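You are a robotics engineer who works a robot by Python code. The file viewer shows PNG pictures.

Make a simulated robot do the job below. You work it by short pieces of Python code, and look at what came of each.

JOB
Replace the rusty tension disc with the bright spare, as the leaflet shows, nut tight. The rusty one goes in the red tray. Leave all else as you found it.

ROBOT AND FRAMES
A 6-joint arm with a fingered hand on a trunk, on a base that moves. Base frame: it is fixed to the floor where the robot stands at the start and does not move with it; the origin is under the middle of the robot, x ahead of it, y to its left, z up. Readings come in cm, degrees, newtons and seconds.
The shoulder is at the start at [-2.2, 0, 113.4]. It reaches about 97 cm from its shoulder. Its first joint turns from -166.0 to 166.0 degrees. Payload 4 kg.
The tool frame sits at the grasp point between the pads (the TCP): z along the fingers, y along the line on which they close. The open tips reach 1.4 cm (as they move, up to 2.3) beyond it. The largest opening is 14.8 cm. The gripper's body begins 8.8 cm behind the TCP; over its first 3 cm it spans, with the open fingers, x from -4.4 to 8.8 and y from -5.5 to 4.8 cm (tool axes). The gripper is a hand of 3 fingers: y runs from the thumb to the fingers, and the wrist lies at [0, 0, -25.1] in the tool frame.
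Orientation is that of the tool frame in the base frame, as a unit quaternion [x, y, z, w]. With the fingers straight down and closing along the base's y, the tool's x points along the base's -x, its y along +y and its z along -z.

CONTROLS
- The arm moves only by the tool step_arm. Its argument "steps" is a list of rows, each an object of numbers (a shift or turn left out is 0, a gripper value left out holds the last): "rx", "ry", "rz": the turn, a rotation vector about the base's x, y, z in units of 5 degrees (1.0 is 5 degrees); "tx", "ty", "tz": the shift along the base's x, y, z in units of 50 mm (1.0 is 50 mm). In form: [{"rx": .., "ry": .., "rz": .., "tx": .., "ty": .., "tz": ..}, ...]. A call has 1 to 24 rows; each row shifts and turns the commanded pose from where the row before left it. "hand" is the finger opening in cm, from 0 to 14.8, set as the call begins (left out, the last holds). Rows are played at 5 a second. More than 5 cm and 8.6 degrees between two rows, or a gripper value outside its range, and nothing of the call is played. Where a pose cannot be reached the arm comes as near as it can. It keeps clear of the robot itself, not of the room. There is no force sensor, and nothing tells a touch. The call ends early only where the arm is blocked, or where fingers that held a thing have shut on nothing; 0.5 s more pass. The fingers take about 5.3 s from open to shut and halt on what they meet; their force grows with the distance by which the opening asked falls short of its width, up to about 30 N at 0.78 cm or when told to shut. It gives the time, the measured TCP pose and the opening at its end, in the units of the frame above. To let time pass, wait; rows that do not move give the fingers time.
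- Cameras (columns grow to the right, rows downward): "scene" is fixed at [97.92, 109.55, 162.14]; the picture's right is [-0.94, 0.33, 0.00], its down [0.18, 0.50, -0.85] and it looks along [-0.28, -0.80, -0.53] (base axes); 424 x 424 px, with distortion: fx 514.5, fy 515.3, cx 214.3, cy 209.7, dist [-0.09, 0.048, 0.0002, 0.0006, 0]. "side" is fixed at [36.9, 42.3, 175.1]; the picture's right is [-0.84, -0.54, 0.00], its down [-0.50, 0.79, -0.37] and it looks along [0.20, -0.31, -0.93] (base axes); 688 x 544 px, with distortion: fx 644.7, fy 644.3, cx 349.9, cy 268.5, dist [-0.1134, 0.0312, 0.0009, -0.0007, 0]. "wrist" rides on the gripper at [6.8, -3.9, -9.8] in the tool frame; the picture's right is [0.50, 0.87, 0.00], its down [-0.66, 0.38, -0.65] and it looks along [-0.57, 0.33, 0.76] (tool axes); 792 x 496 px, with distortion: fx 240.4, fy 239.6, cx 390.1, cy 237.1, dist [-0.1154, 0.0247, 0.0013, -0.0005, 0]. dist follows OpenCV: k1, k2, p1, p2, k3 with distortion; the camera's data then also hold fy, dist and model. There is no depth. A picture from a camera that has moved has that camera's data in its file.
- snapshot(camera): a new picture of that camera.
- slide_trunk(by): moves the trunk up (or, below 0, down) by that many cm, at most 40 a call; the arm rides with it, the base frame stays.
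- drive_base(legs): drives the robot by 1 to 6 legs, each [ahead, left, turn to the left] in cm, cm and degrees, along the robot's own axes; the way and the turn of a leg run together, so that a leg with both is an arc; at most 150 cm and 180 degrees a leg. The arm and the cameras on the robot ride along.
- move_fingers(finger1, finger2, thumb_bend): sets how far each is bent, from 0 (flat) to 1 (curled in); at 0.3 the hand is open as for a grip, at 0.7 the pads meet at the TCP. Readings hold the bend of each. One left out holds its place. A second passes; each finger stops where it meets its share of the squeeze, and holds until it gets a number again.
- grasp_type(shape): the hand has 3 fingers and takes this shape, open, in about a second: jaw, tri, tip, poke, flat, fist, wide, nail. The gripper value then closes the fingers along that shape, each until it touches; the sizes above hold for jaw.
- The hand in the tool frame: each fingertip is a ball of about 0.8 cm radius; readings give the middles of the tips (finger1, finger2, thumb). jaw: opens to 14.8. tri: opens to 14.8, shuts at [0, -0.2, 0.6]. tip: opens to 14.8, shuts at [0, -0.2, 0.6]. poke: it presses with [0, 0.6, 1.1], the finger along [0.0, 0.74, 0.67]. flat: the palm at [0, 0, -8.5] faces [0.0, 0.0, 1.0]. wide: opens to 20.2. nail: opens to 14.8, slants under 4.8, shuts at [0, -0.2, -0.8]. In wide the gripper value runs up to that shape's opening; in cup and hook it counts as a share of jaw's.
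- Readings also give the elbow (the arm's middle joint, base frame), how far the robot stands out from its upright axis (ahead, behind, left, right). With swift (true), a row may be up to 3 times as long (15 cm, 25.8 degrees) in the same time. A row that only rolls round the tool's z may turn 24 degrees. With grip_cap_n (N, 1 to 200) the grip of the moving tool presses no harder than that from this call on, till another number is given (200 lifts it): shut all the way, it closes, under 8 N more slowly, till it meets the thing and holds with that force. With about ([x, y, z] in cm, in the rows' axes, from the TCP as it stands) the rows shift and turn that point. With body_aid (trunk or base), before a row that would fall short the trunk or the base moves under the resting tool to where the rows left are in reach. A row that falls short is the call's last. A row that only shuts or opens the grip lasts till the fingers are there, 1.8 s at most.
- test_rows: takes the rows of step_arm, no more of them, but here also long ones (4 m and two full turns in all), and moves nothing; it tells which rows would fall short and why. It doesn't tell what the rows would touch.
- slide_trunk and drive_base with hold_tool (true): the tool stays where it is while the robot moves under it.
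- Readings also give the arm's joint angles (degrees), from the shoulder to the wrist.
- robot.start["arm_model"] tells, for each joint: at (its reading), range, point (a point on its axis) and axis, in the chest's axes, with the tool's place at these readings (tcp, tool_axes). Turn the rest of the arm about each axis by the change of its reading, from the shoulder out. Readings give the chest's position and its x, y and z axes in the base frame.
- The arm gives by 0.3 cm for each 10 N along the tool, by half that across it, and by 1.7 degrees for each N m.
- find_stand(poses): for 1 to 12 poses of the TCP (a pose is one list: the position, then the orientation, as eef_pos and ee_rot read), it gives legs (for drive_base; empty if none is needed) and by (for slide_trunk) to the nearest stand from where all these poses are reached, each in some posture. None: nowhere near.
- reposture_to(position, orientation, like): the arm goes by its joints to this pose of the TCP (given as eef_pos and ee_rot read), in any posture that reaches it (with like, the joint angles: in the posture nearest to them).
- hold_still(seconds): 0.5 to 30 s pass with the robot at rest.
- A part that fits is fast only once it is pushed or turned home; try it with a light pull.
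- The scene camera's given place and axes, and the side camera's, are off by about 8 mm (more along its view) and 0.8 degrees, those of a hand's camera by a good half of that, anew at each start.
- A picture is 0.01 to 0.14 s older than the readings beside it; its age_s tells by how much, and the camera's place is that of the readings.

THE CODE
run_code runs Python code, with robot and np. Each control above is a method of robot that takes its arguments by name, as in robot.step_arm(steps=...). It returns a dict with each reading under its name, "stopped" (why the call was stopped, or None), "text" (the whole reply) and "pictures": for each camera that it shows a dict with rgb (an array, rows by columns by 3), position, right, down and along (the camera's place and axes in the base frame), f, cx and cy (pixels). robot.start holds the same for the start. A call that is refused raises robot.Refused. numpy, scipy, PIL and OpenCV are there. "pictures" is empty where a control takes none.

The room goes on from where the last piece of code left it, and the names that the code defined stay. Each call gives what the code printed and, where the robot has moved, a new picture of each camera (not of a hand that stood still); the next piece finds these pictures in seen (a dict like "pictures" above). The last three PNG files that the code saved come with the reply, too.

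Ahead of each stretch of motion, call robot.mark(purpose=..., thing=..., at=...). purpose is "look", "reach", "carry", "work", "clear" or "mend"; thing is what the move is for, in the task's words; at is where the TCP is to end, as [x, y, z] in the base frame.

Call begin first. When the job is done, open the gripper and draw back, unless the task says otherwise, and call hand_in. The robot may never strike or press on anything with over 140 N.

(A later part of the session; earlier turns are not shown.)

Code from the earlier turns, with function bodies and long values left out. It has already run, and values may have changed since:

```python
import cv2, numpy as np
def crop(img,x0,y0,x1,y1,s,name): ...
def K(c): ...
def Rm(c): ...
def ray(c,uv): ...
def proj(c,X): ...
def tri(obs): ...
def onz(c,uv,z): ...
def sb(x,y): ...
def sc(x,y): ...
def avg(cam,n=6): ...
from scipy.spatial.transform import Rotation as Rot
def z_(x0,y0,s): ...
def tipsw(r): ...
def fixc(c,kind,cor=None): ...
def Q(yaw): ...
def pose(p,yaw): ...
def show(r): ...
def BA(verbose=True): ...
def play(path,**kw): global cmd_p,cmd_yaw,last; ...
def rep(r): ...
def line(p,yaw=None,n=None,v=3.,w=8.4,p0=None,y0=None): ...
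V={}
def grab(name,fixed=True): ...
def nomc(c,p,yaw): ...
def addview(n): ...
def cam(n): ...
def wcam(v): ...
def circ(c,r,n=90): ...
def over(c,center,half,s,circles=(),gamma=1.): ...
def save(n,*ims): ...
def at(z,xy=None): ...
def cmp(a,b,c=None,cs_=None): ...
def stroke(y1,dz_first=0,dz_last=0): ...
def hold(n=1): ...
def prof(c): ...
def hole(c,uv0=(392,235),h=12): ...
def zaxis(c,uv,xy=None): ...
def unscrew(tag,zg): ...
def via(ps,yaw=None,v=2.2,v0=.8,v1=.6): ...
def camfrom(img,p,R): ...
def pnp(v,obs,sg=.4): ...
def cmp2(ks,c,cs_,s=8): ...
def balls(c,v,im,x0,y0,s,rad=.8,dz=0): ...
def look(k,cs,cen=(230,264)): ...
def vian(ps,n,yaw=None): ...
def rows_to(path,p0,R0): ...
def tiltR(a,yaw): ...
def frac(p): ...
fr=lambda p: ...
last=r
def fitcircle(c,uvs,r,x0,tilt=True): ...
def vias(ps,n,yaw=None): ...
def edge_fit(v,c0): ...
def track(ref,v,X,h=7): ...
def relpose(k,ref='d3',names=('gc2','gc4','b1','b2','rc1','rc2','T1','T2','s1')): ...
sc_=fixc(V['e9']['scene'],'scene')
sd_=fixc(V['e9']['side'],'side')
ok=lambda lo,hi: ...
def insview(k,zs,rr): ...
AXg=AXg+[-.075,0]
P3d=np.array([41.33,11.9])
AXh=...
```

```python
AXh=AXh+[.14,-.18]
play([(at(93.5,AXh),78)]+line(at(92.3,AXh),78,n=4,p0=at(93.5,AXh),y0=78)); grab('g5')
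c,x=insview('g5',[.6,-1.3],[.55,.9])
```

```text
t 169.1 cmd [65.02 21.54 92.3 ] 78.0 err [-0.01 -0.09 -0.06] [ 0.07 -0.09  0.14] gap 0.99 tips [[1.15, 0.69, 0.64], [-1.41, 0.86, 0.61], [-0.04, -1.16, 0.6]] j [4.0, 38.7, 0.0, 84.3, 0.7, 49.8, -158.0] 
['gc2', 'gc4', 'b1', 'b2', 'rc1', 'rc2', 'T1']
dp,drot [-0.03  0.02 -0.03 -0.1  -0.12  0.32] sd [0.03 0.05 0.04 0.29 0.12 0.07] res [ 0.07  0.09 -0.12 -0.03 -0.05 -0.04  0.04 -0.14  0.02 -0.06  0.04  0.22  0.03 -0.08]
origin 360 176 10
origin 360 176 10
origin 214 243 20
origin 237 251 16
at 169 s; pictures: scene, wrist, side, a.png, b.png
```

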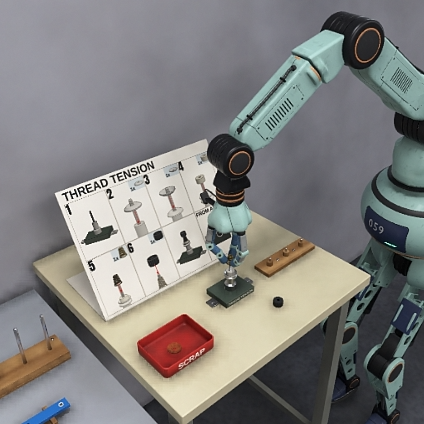

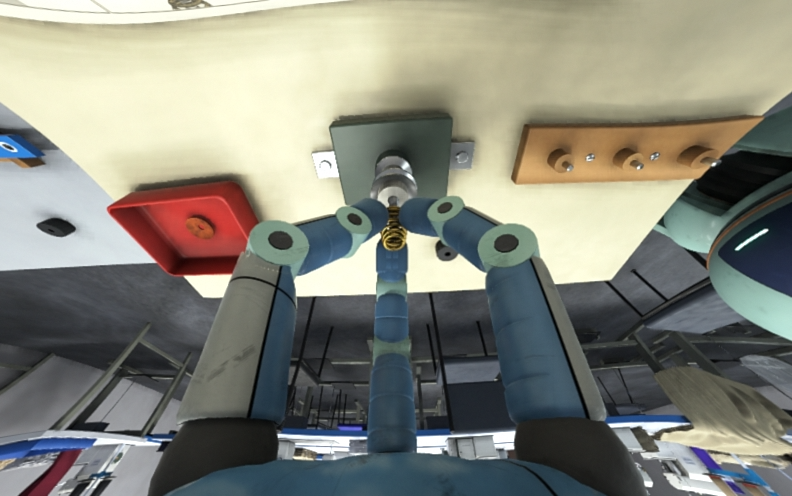

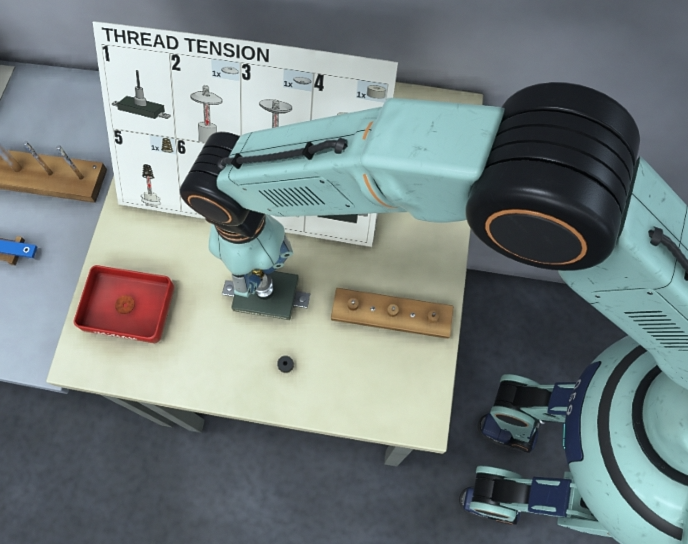

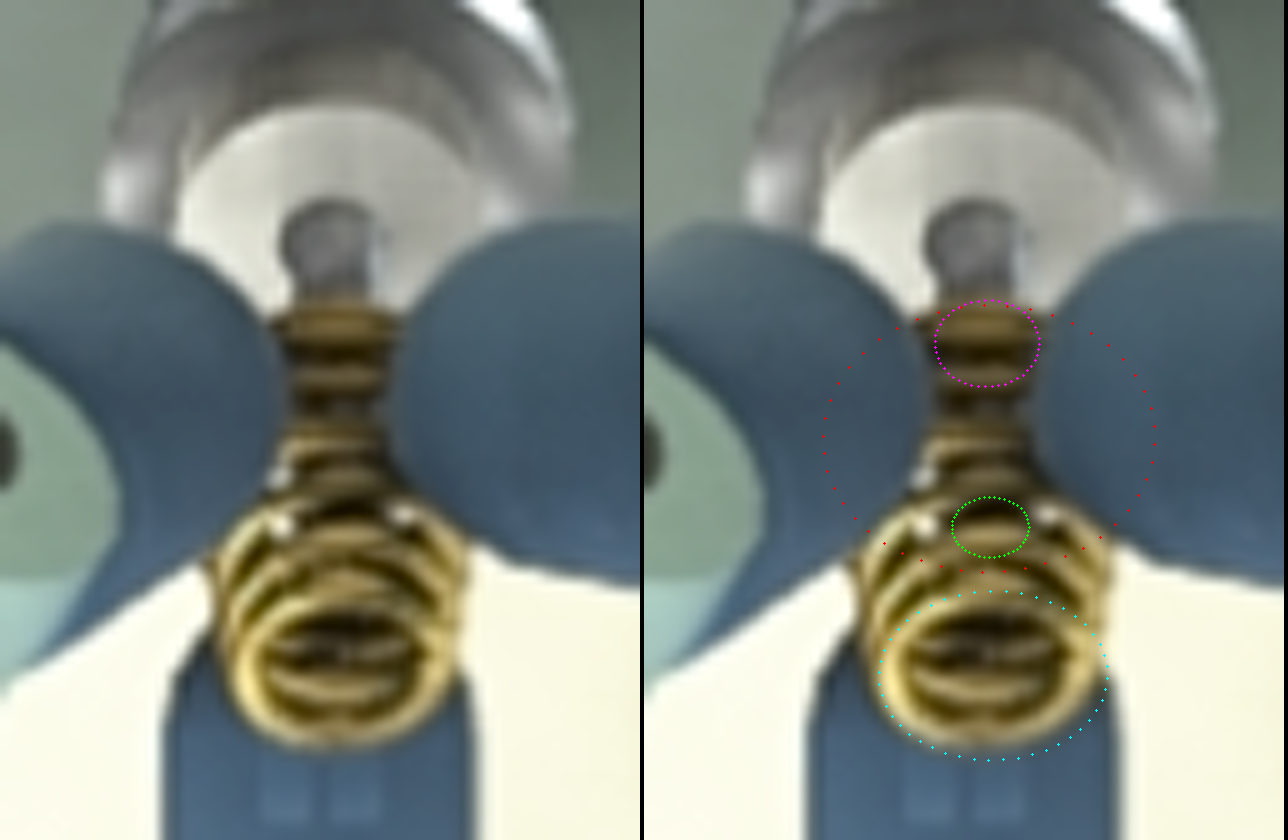

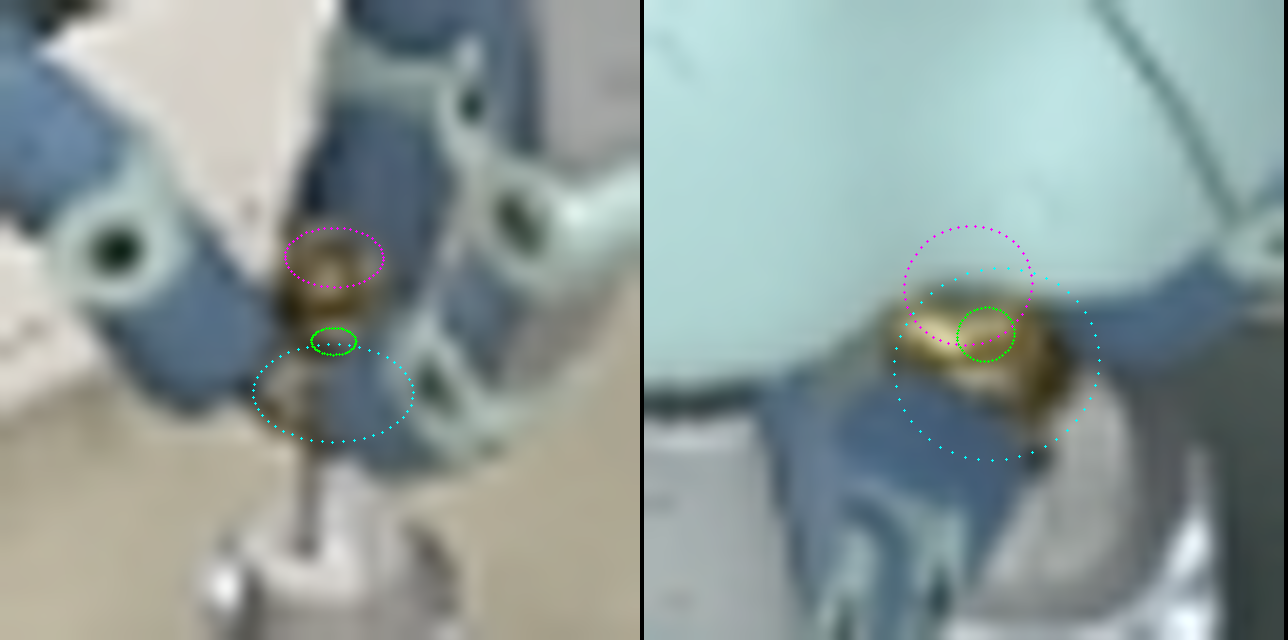

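```python
AXh=AXh+[-.04,0]
play(line(at(90.42,AXh),n=5)); grab('g6')
robot.mark(purpose='clear',thing='spring',at=at(93.6,AXh).tolist())
play(hold(),hand=3.3); grab('g7')
save('a.png',*[over(wcam(V[k]),(392,222),(27,42),8,[],.8) for k in ('s2','g6','g7')])
```

```text
t 170.4 cmd [64.98 21.54 90.42] 78.0 err [-0.12  0.09 -0.11] [ 0.07 -0.09  0.14] gap 0.99 tips [[1.15, 0.69, 0.64], [-1.41, 0.86, 0.61], [-0.04, -1.16, 0.6]] j [4.0, 40.4, 0.0, 84.8, 0.8, 47.6, -157.9] 
t 171.4 cmd [64.98 21.54 90.42] 78.0 err [-0.12  0.09 -0.1 ] [ 0.07 -0.09  0.14] gap 3.28 tips [[2.1, 1.16, 0.59], [-2.24, 1.15, 0.59], [0.04, -2.4, 0.67]] j [4.0, 40.4, 0.0, 84.8, 0.8, 47.6, -157.9] 
origin 365 180 8
origin 365 180 8
origin 365 180 8
at 171 s; pictures: scene, wrist, side, a.png
```

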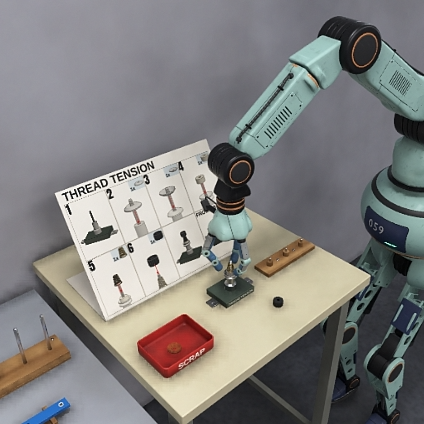

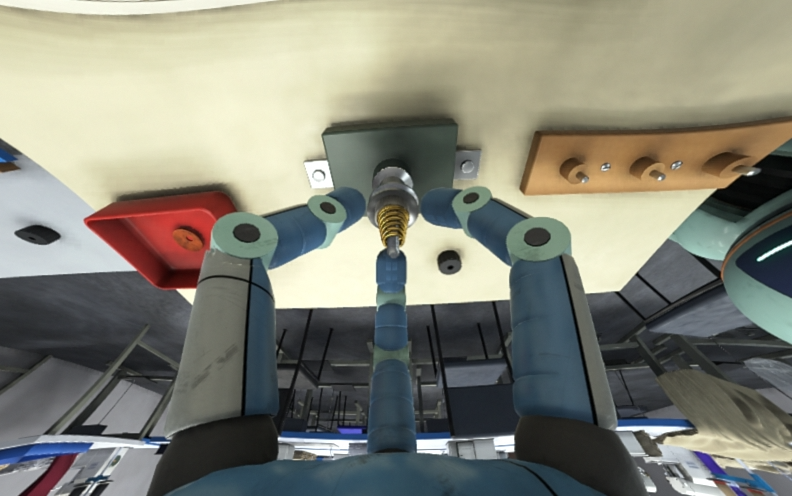

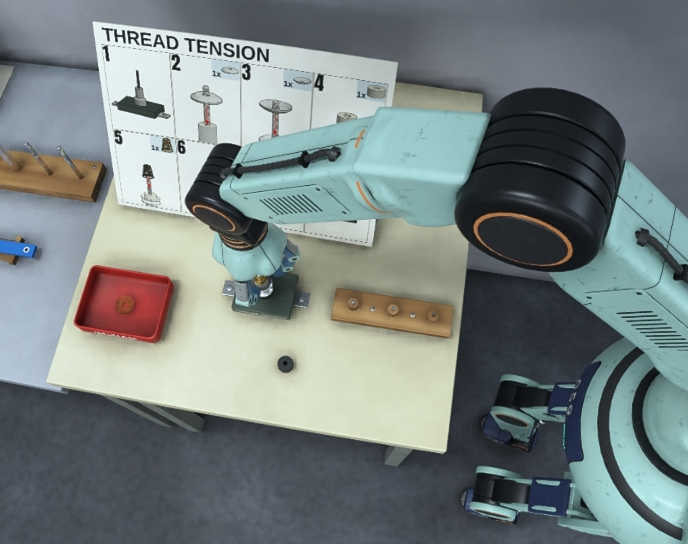

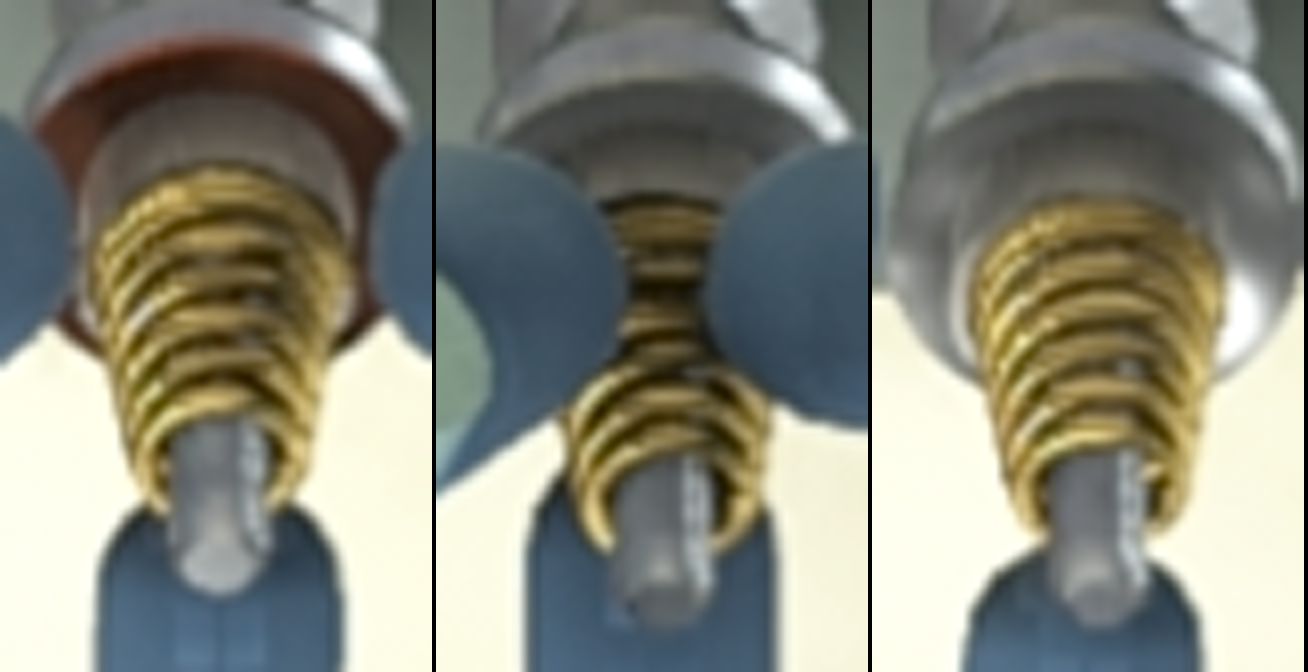

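```python
NSd=np.array([56.03,29.42])
robot.mark(purpose='reach',thing='nut',at=at(83.5,NSd).tolist())
play(via([at(93.6,AXh),[62.5,23.8,94.1],at(88,NSd+[.3,-.3]),at(83.5,NSd)],yaw=86,v=2.6,v0=1.2,v1=.6)); grab('h1')
look('h1',[(at(83.45,NSd),1.1),(at(82.05,NSd),1.1),(at(83.45,NSd),.33)],(278,298))
print(hole(V['h1']['wrist']))
save('b.png',*[over(fixc(V[k]['scene'],'scene'),at(89),16,20,[],.7) for k in ('n1','h1')])
```

```text
t 174.1 cmd [56.03 29.42 83.5 ] 86.0 err [-0.04  0.05 -0.04] [ 0.16 -0.17  0.03] gap 3.28 tips [[2.08, 1.3, 0.68], [-2.24, 1.15, 0.59], [0.04, -2.4, 0.67]] j [-6.5, 40.5, 0.0, 100.2, -1.4, 32.1, -153.7] 
origin 326 165 5
origin 250 270 12
(array([392.23, 229.57]), np.float64(97.25))
origin 214 252 20
origin 214 252 20
at 174 s; pictures: scene, wrist, side, a.png, b.png
```

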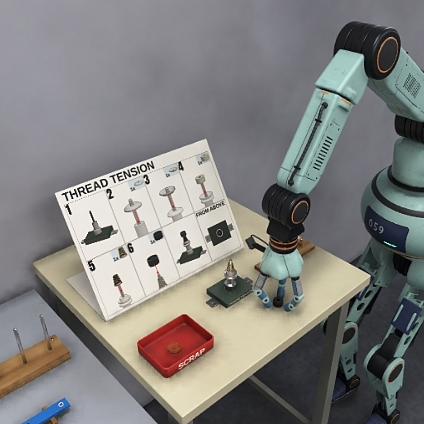

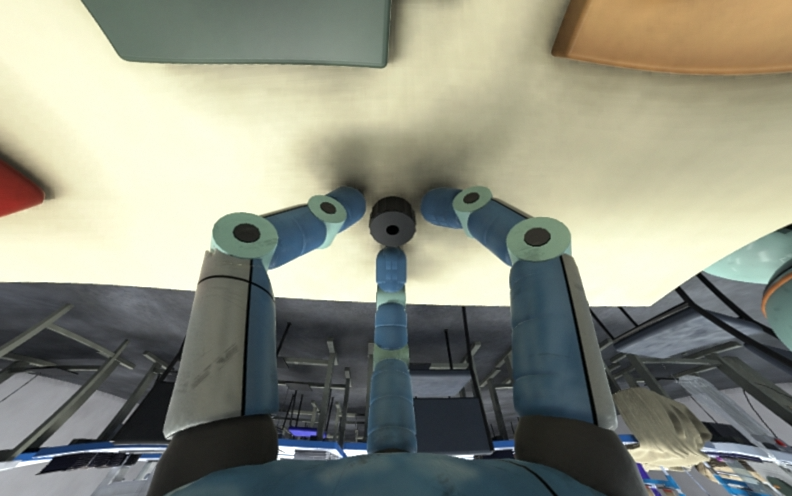

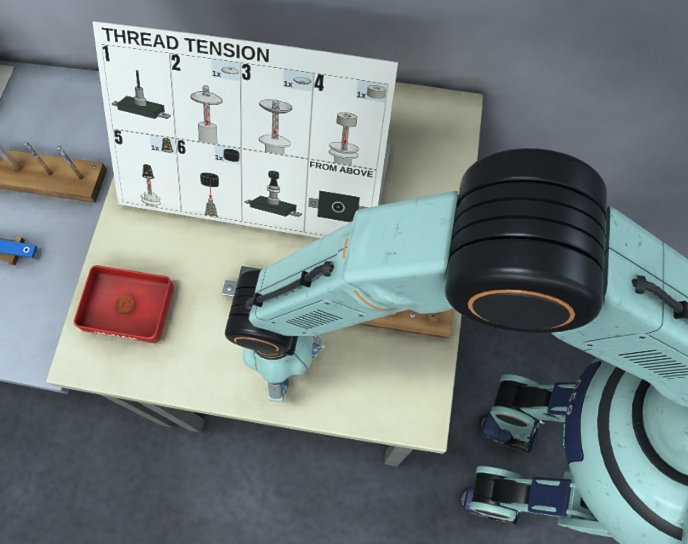

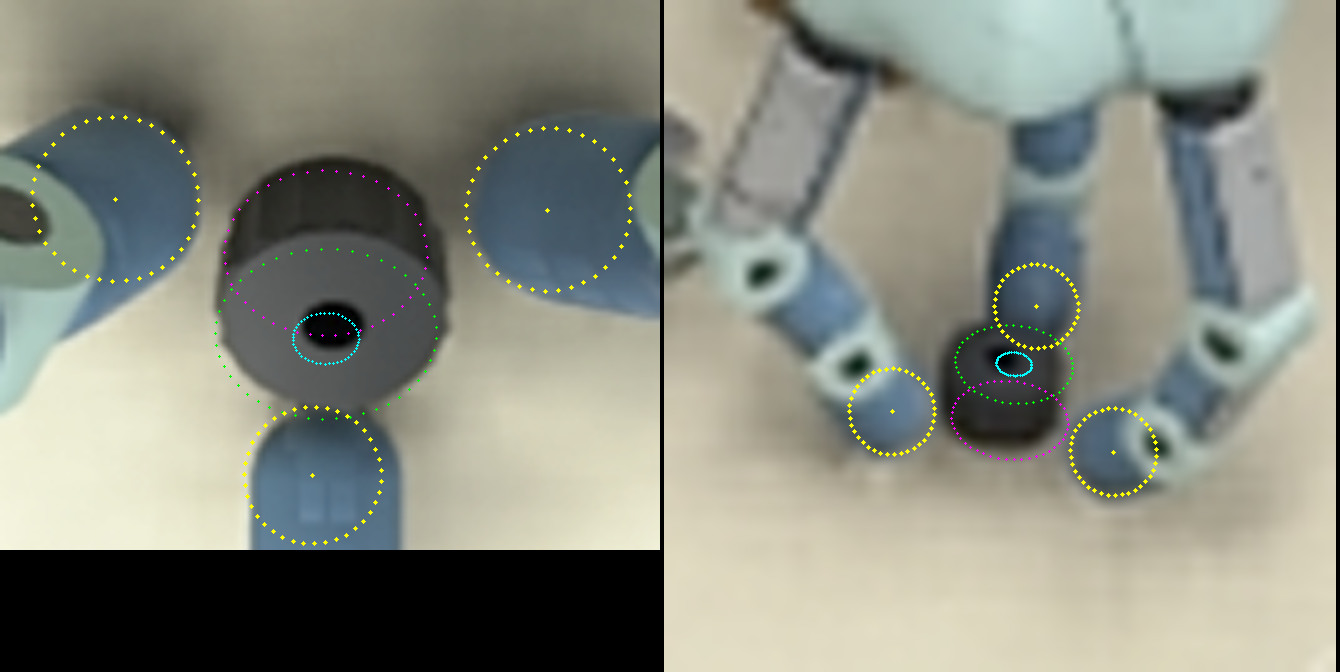

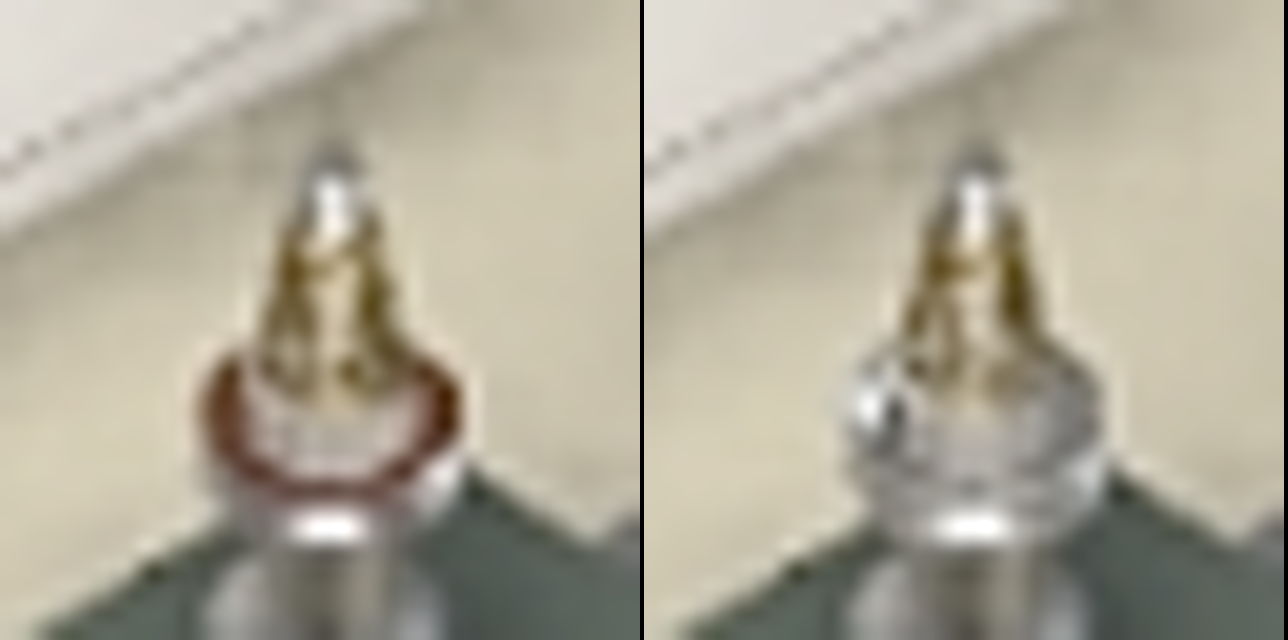

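```python
NSd=NSd+[.04,-.09]
play([(at(83.4,NSd),86)]*5,hand=0,grip_cap_n=12); grab('h2'); print(hole(V['h2']['wrist']))
AXi=np.array([64.87,21.71])
robot.mark(purpose='carry',thing='nut',at=at(92.8,AXi).tolist())
if ok(1.45,2.3):
    play(vias([at(87.5,NSd+[.1,-.1]),[60.5,25.4,93.8],[63.8,22.6,94.9],at(94.3,AXi),at(93.6,AXi)],16)); grab('h3')
    print(hole(V['h3']['wrist']))
    c,x=insview('h3',[-.1,-.1,-1.5],[1.1,.33,1.1])
```

```text
t 175.2 cmd [56.07 29.33 83.4 ] 86 err [-0.11  0.01  0.04] [ 0.24 -0.09  0.03] gap 2.04 tips [[1.48, 0.8, 0.51], [-1.38, 0.86, 0.46], [-0.03, -1.5, 0.48]] j [-6.4, 40.6, 0.0, 100.2, -1.3, 31.9, -153.9] 
(array([394.67, 235.32]), np.float64(94.6043613707165))
t 178.7 cmd [64.87 21.71 93.6 ] 86.0 err [-0.02  0.04 -0.1 ] [ 0.16 -0.01  0.03] gap 1.93 tips [[1.48, 0.8, 0.51], [-1.38, 0.86, 0.46], [-0.03, -1.5, 0.48]] j [3.9, 37.5, 0.0, 84.3, 0.8, 51.1, -165.7] 
(array([394.81, 235.39]), np.float64(93.49738391105296))
['gc2', 'gc4', 'b1', 'b2', 'rc1', 'rc2', 'T1']
dp,drot [-0.07 -0.1  -0.1   0.09 -0.01 -0.05] sd [0.03 0.07 0.05 0.33 0.15 0.09] res [ 0.19 -0.17  0.01  0.81 -0.05  0.3   0.08 -0.07 -0.57 -0.56  0.17 -0.38 -0.05  0.2 ]
origin 360 176 10
origin 360 176 10
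origin 214 243 20
origin 237 251 16
at 179 s; pictures: scene, wrist, side, a.png, b.png
```

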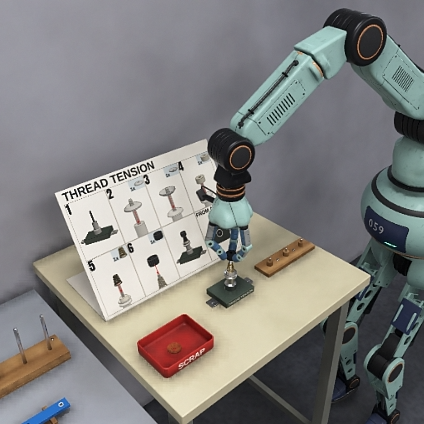

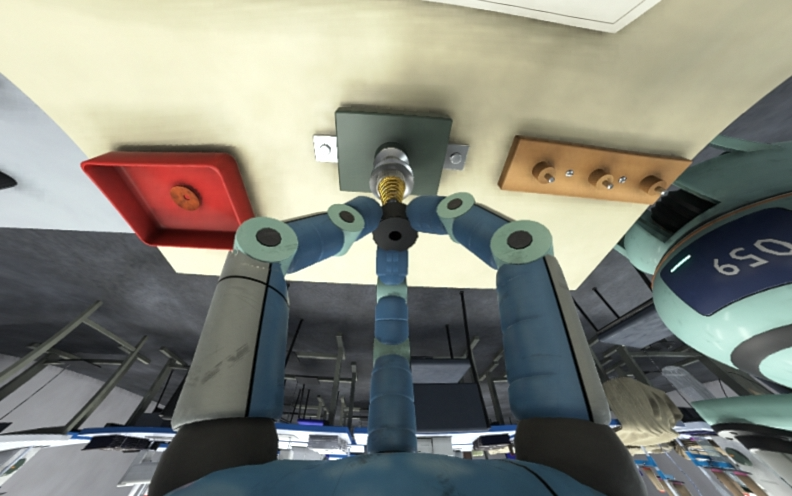

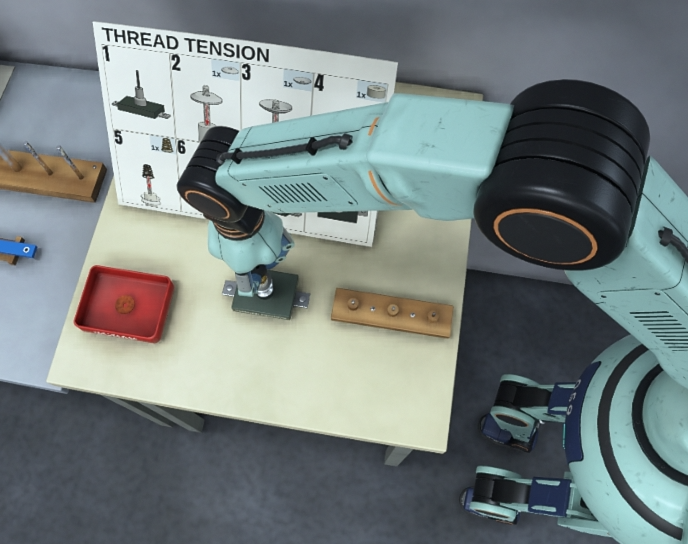

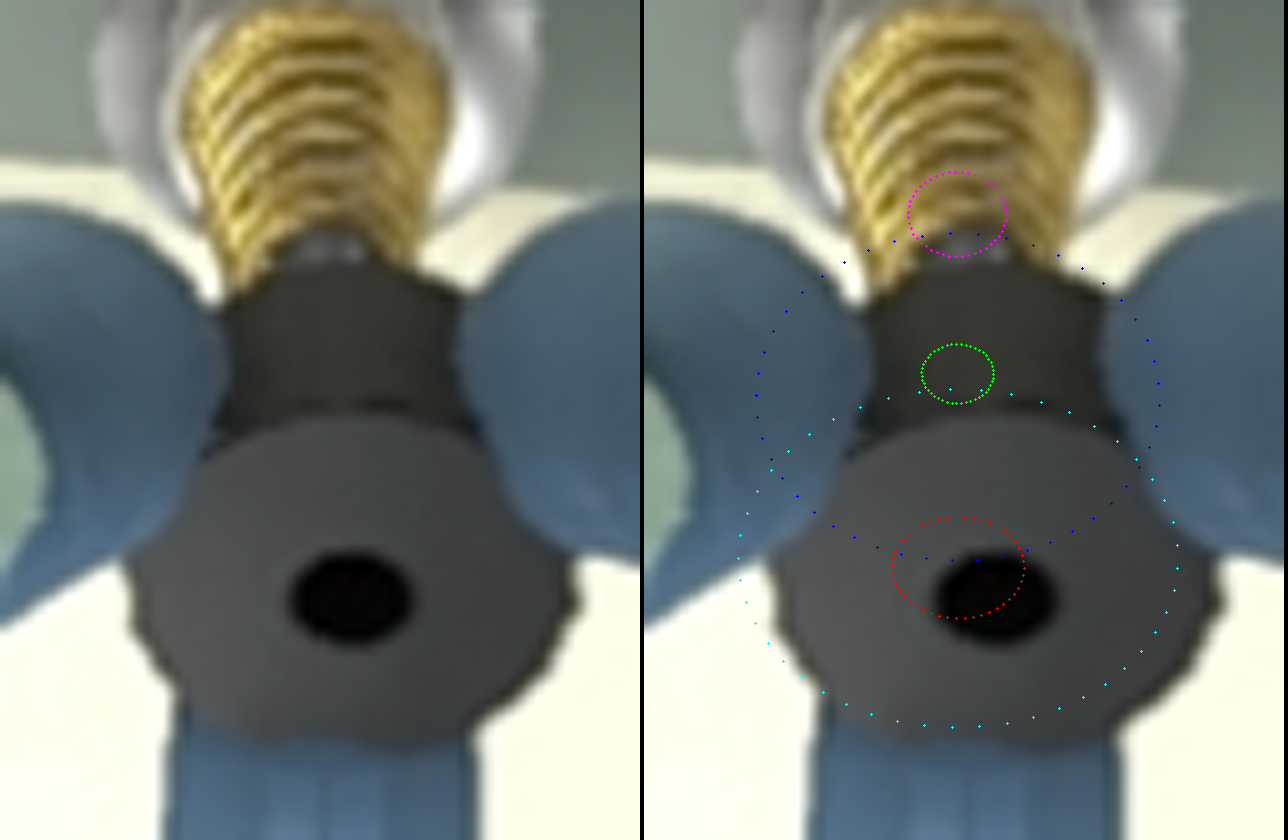

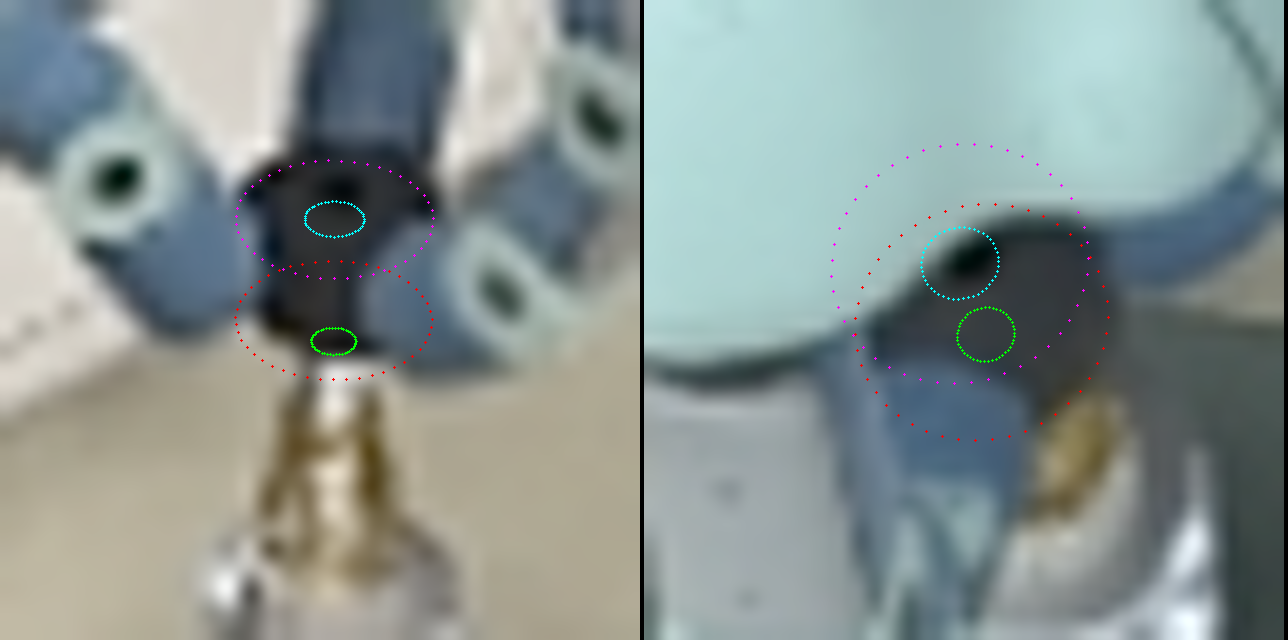

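```python
hw=tuple(hole(V['h3']['wrist'])[0]); hs=z_(214,243,20)(341,194); hd=z_(237,251,16)(963-644,254)
print(tri([(c,hw),(sc_,hs)]),tri([(c,hw),(sd_,hd)]))
# same measure for the nut while it was still on the stud (reference)
c5,x5=relpose('u5d'); h5=tuple(hole(V['u5d']['wrist'])[0])
def dark(c,uv,h=2):
    g=c['rgb'].astype(float).mean(2); x0,y0=int(round(uv[0])),int(round(uv[1])); g=g[y0-1:y0+2,x0-h:x0+h+1]; w=np.clip(np.percentile(g,70)-g,0,None)
    yy,xx=np.mgrid[y0-1:y0+2,x0-h:x0+h+1]; return (w*xx).sum()/w.sum(),(w*yy).sum()/w.sum()
s5=dark(V['u5d']['scene'],(230,255)); s3=dark(V['h3']['scene'],hs); print(s5,s3,hs)
print('ref',tri([(c5,h5),(sc_,s5)]),'now',tri([(c,hw),(sc_,s3)]))
cc,xx=relpose('h3',ref='u5d'); print('hand rel. to u5d',V['h3']['p']+xx[:3]-V['u5d']['p'])
print(onz(wcam(V['u5d']),h5,93.04),[onz(cc,hw,V['h3']['p'][2]+xx[2]+d) for d in (.1,.19,.3)])
save('b.png',*[over(fixc(V[k]['scene'],'scene'),at(92.5),16,20,[],.5) for k in ('u5d','h3')])
save('c.png',*[over(fixc(V[k]['side'],'side'),at(92.5),16,20,[],.5) for k in ('u5d','h3')])
```

```text
(array([64.67, 21.56, 93.6 ]), [0.09, 0.09]) (array([64.68, 21.59, 93.68]), [0.09, 0.09])
['gc2', 'gc4', 'b1', 'b2', 'rc1', 'rc2', 'T1', 's1']
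dp,drot [-0.14 -0.01 -0.04  0.2   0.08 -0.17] sd [0.03 0.06 0.05 0.32 0.14 0.08] res [ 0.07 -0.26  0.14  0.71 -0.01  0.46 -0.03 -0.06 -0.5  -0.63  0.55 -0.74  0.09  0.14 -0.31  0.25]
(np.float64(230.06567164179106), np.float64(254.9134328358209)) (np.float64(230.4433862433863), np.float64(252.10264550264557)) (230.575, 252.225)
ref (array([64.83, 21.65, 92.95]), [0.08, 0.08]) now (array([64.69, 21.54, 93.63]), [0.09, 0.09])
['gc2', 'gc4', 'b1', 'b2', 'rc1', 'rc2', 'T1', 'T2']
dp,drot [ 0.06 -0.11 -0.06  0.08 -0.14 -0.  ] sd [0.03 0.03 0.04 0.14 0.1  0.06] res [ 0.01  0.11 -0.01  0.04  0.02 -0.19  0.09 -0.09  0.04 -0.15 -0.14  0.08  0.02  0.05 -0.03  0.04]
hand rel. to u5d [ 0.07 -0.03  0.69]
[64.9  21.65 93.04] [array([64.71, 21.57, 93.64]), array([64.75, 21.51, 93.73]), array([64.79, 21.42, 93.84])]
origin 214 240 20
origin 214 240 20
origin 241 253 20
origin 241 253 20
at 179 s; pictures: b.png, c.png
```

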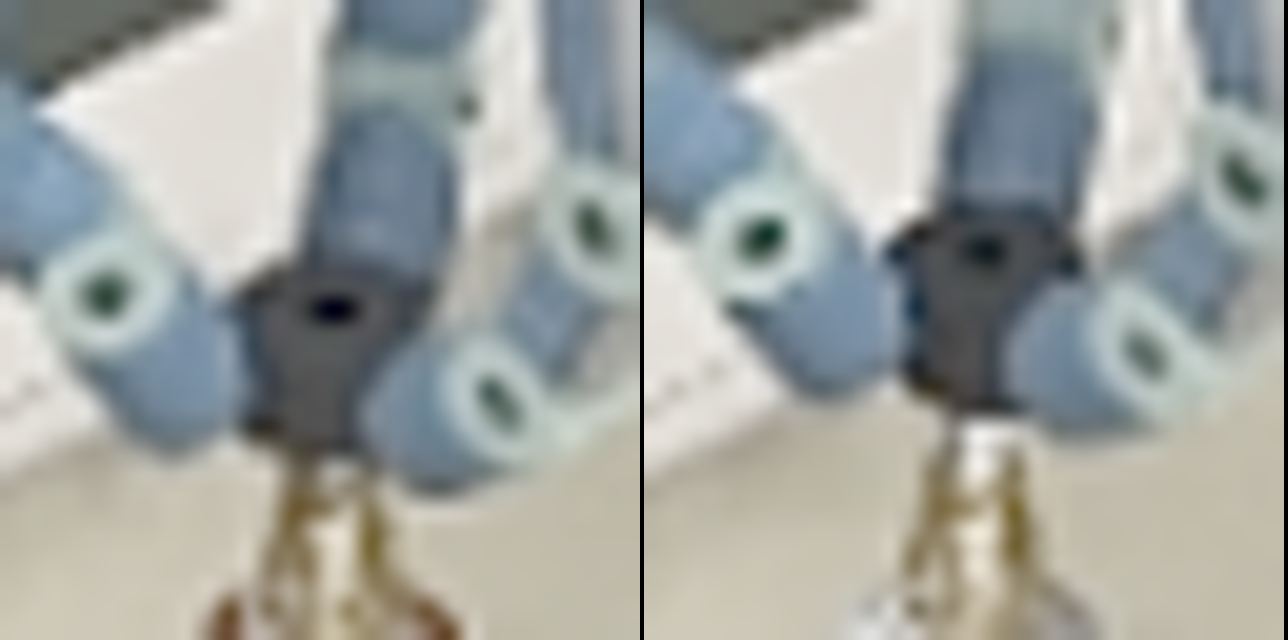

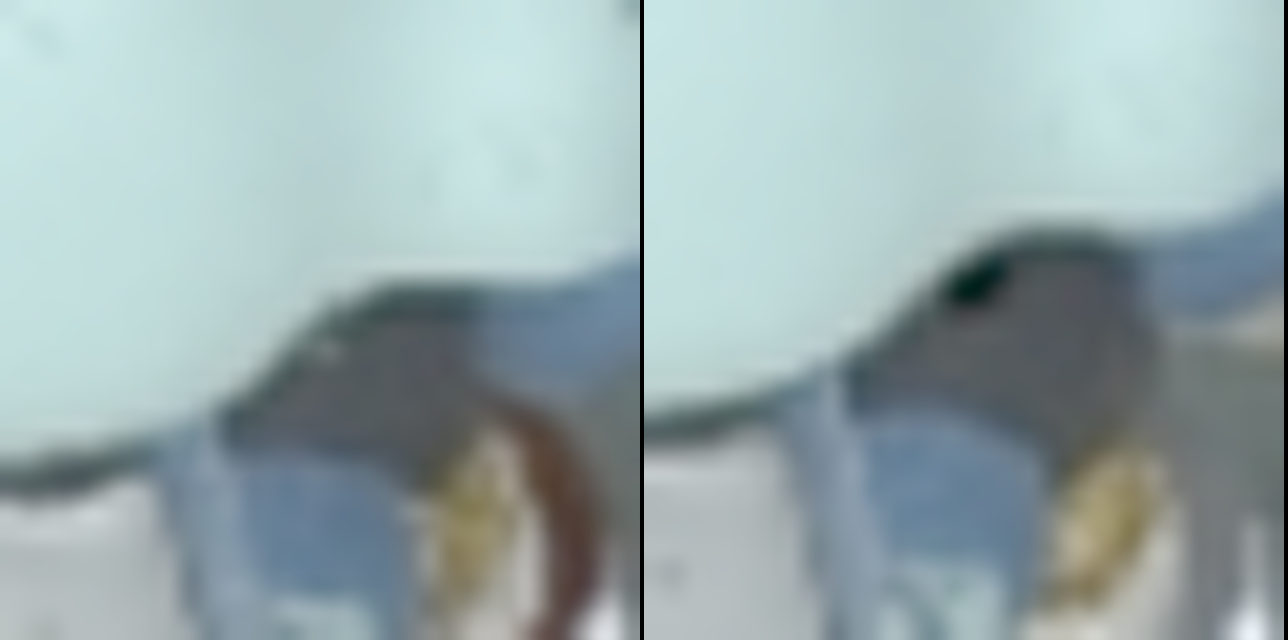

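```python
AXj=AXi+[.13,.10]
play([(at(93.45,AXj),86)]+line(at(92.52,AXj),86,n=4,p0=at(93.45,AXj),y0=86)); grab('h4')
def nutz(k,ref='u5d'):
    cc,xx=relpose(k,ref=ref); uv=hole(V[k]['wrist'])[0]; print(k,'hole',uv,'nut top',zaxis(cc,uv,np.array([64.9,21.65])),prof(V[k]['scene']).round())
nutz('h4'); print(prof(V['u5a']['scene']).round()); nutz('u5a'); nutz('w8')
save('a.png',*[over(wcam(V[k]),(392,218),(32,42),10,[],.7) for k in ('h3','h4')])
save('b.png',*[over(fixc(V[k]['scene'],'scene'),at(91.5),16,20,[],.5) for k in ('u5a','h4')])
```

```text
t 180.2 cmd [65.   21.81 92.52] 86.0 err [-0.08  0.02  0.07] [ 0.16 -0.17  0.03] gap 1.92 tips [[1.46, 0.9, 0.5], [-1.38, 0.86, 0.46], [-0.03, -1.5, 0.48]] j [3.8, 38.4, 0.0, 84.3, 0.7, 50.0, -165.6] 
['gc2', 'gc4', 'b1', 'b2', 'rc1', 'rc2', 'T1', 'T2']
dp,drot [ 0.05 -0.1   0.04  0.06 -0.3  -0.01] sd [0.02 0.02 0.03 0.14 0.1  0.06] res [-0.04 -0.09  0.08  0.11 -0.03 -0.05 -0.15  0.02  0.08 -0.19  0.04  0.14  0.05 -0.04 -0.04  0.06]
h4 hole [394.87 235.42] nut top [64.86 21.63 92.73] [ 47.  27.  26.   7.  18.  28.  25.  24.  28.  29.  21.  27.  67. 128. 111. 129. 110.]
[ 64.  29.  29.  12.  17.  33.  32.  29.  29.  29.  25.  26.  66. 134. 121. 116. 119.]
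['gc2', 'gc4', 'b1', 'b2', 'rc1', 'rc2', 'T2', 's1']
dp,drot [ 0.02  0.    0.05 -0.03 -0.04 -0.17] sd [0.04 0.03 0.03 0.2  0.21 0.06] res [-0.02 -0.04  0.17  0.22 -0.16 -0.24 -0.09 -0.1  -0.04  0.    0.03  0.12  0.07  0.11  0.03 -0.03]
u5a hole [390.98 232.1 ] nut top [64.87 21.63 92.67] [ 64.  29.  29.  12.  17.  33.  32.  29.  29.  29.  25.  26.  66. 134. 121. 116. 119.]
['gc2', 'gc4', 'b1', 'b2', 'rc1', 'rc2', 'T1', 'T2', 's1']
dp,drot [ 0.04  0.01  0.08  0.05 -0.04  0.02] sd [0.03 0.03 0.03 0.15 0.14 0.07] res [-0.13  0.16  0.03  0.    0.01 -0.09 -0.19  0.01  0.26 -0.02  0.13 -0.12 -1.96  0.37  0.15  0.12  0.09 -0.17]
w8 hole [391.04 232.91] nut top [64.89 21.64 92.36] [ 59.  79.  21.  24.  11.  19.  29.  27.  28.  28.  28.  25.  20. 123. 111. 111. 113.]
origin 360 176 10
origin 360 176 10
origin 214 243 20
origin 214 243 20
at 180 s; pictures: scene, wrist, side, a.png, b.png
```

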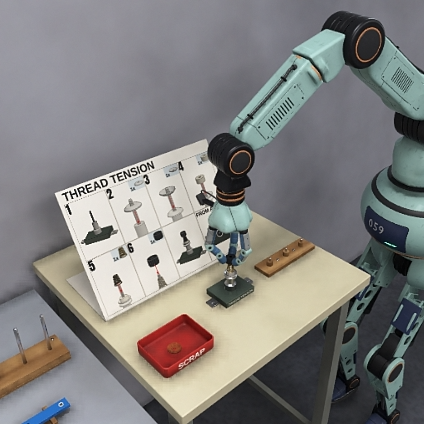

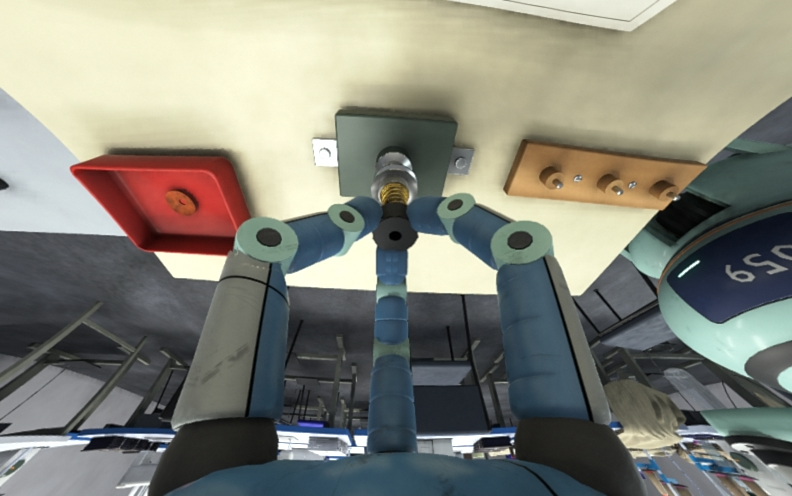

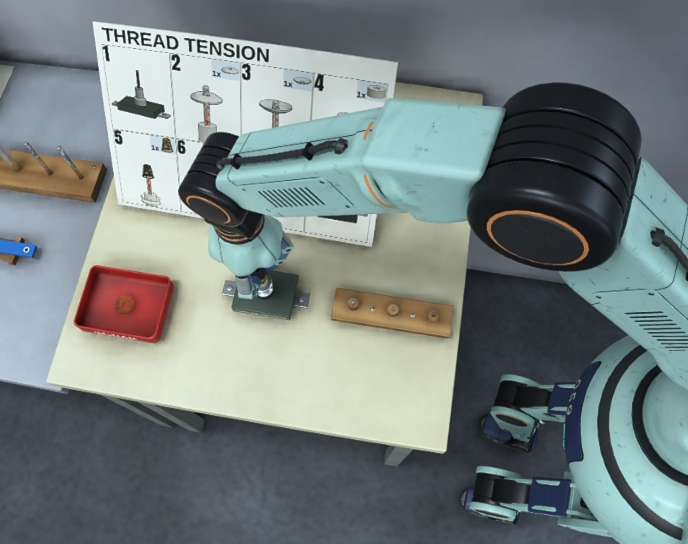

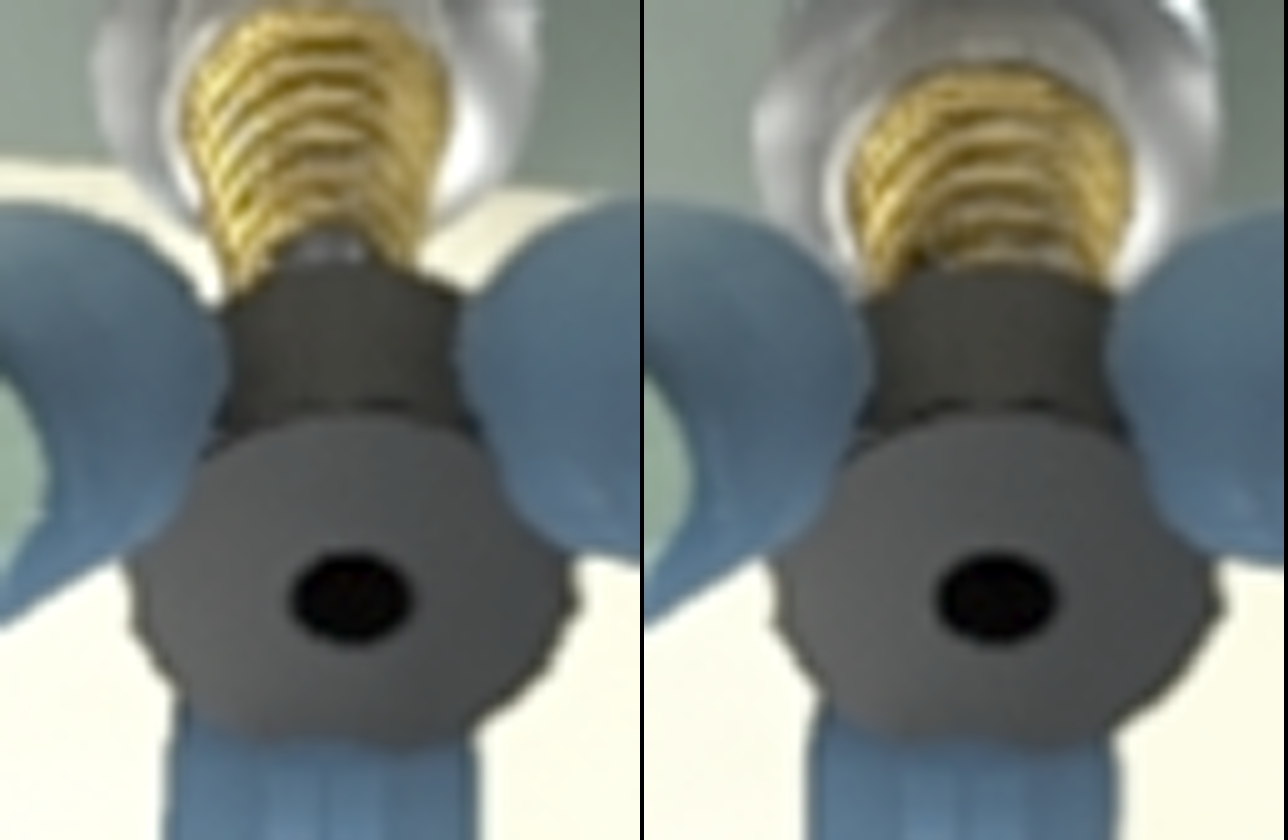

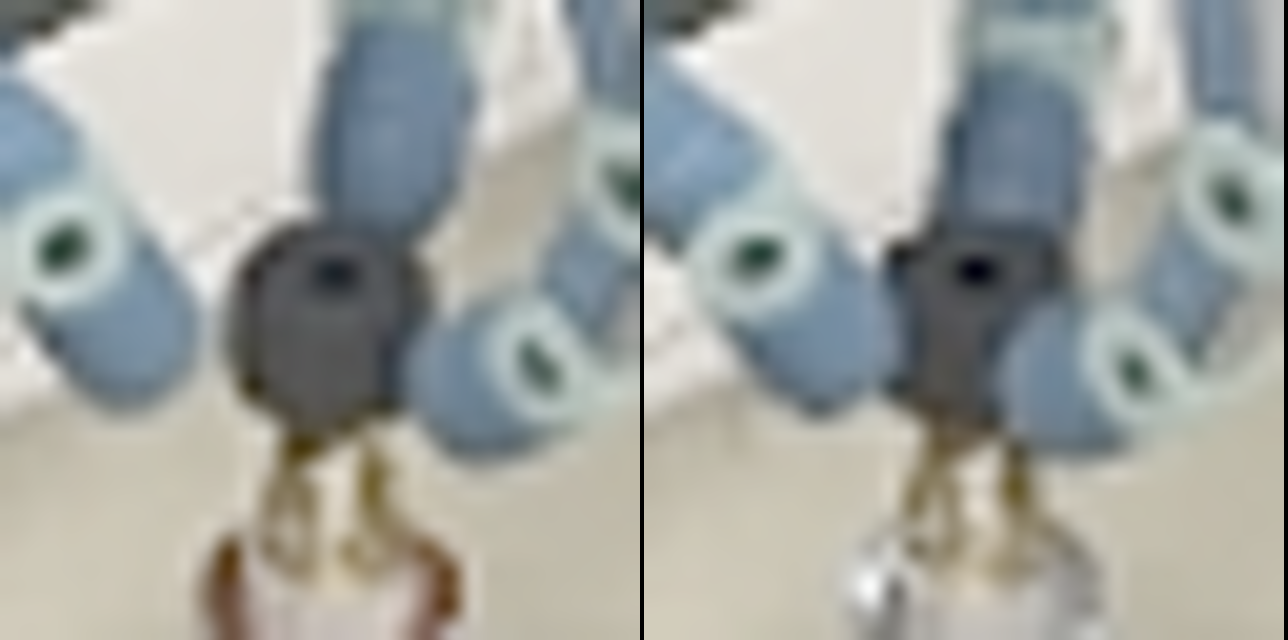

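```python
CA=np.array([64.86,21.74]); off=AXj-CA
def orb(y,z): return (at(z,CA+Rot.from_euler('z',y-86,degrees=True).apply(np.r_[off,0])[:2]),y)
robot.mark(purpose='work',thing='nut',at=at(92.3,CA).tolist())
ys=np.linspace(86,-244,41)[1:]; zs=np.linspace(92.42,92.3,40)
play([orb(y,z) for y,z in zip(ys[:24],zs[:24])])
if not last['stopped']:
    play([orb(y,z) for y,z in zip(ys[24:],zs[24:])])
grab('t1d')
nutz('t1d',ref='u5b'); nutz('u5b',ref='u5b'); nutz('u4b',ref='u5b'); nutz('w4',ref='u5b')
save('a.png',*[over(wcam(V[k]),(392,218),(32,42),10,[],.7) for k in ('u5c','t1d')])
save('b.png',*[over(fixc(V[k]['scene'],'scene'),at(91.5),16,20,[],.5) for k in ('u5c','t1d')])
```

```text
t 185.6 cmd [64.71 21.72 92.35] -112.0 err [-0.01  0.02  0.19] [ 0.19  0.13 -0.33] gap 1.9 tips [[1.46, 0.9, 0.5], [-1.42, 0.94, 0.47], [-0.03, -1.5, 0.48]] j [3.8, 38.3, 0.0, 84.7, 0.9, 50.0, 32.6] 
t 189.3 cmd [64.95 21.87 92.3 ] -244.0 err [ 0.1  -0.05  0.21] [ 0.13 -0.22 -0.27] gap 1.82 tips [[1.37, 0.74, 0.54], [-1.52, 0.83, 0.51], [-0.03, -1.5, 0.48]] j [3.7, 38.3, 0.0, 84.7, 0.6, 49.5, 164.7] 
['gc2', 'gc4', 'b1', 'T1']
dp,drot [ 0.15 -0.08  0.09 -0.36 -0.29  0.11] sd [0.03 0.08 0.07 0.45 0.18 0.1 ] res [-0.01  0.07  0.16  0.25 -0.22 -0.33  0.12 -0.07]
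t1d hole [393.67 235.52] nut top [64.94 21.72 92.48] [ 78.  31.  27.  18.  15.  29.  29.  26.  28.  29.  26.  18.  66. 126. 113. 118. 101.]
['gc2', 'gc4', 'b1', 'b2', 'rc1', 'rc2', 'T1', 'T2', 's1']
dp,drot [0. 0. 0. 0. 0. 0.] sd [0.02 0.02 0.03 0.12 0.1  0.04] res [ 0.  0.  0.  0.  0.  0.  0.  0. -0.  0.  0.  0.  0.  0.  0. -0.  0.  0.]
u5b hole [389.15 233.75] nut top [64.92 21.68 92.59] [ 70.  28.  27.  13.  18.  31.  30.  26.  25.  26.  24.  23.  65. 131. 120. 115. 116.]
['gc2', 'gc4', 'b1', 'rc1', 'rc2', 'T1', 'T2', 's1']
dp,drot [ 0.   -0.05  0.08 -0.19 -0.19 -0.23] sd [0.04 0.03 0.05 0.19 0.18 0.05] res [-0.13  0.37 -0.64 -0.3   0.21 -0.06  0.99  1.05 -0.36 -0.2   0.09 -0.52 -0.04 -0.18  2.01  0.35]
u4b hole [388.34 235.06] nut top [64.92 21.68 92.58] [ 70.  27.  28.  18.  13.  28.  31.  26.  26.  27.  25.  19.  63. 117. 111. 110. 111.]
['gc2', 'gc4', 'b1', 'T1']
dp,drot [ 0.02  0.05  0.01 -0.03  0.06  0.17] sd [0.03 0.06 0.07 0.34 0.15 0.13] res [ 0.22 -0.01 -0.29  0.31 -0.15 -0.22  0.33 -0.04]
w4 hole [390.57 235.26] nut top [64.91 21.67 92.23] [ 98.  78.  26.  27.  16.  12.  29.  30.  29.  30.  29.  28.  23.  81.  96.  96. 102.]
origin 360 176 10
origin 360 176 10
origin 214 243 20
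origin 214 243 20
at 189 s; pictures: scene, wrist, side, a.png, b.png
```

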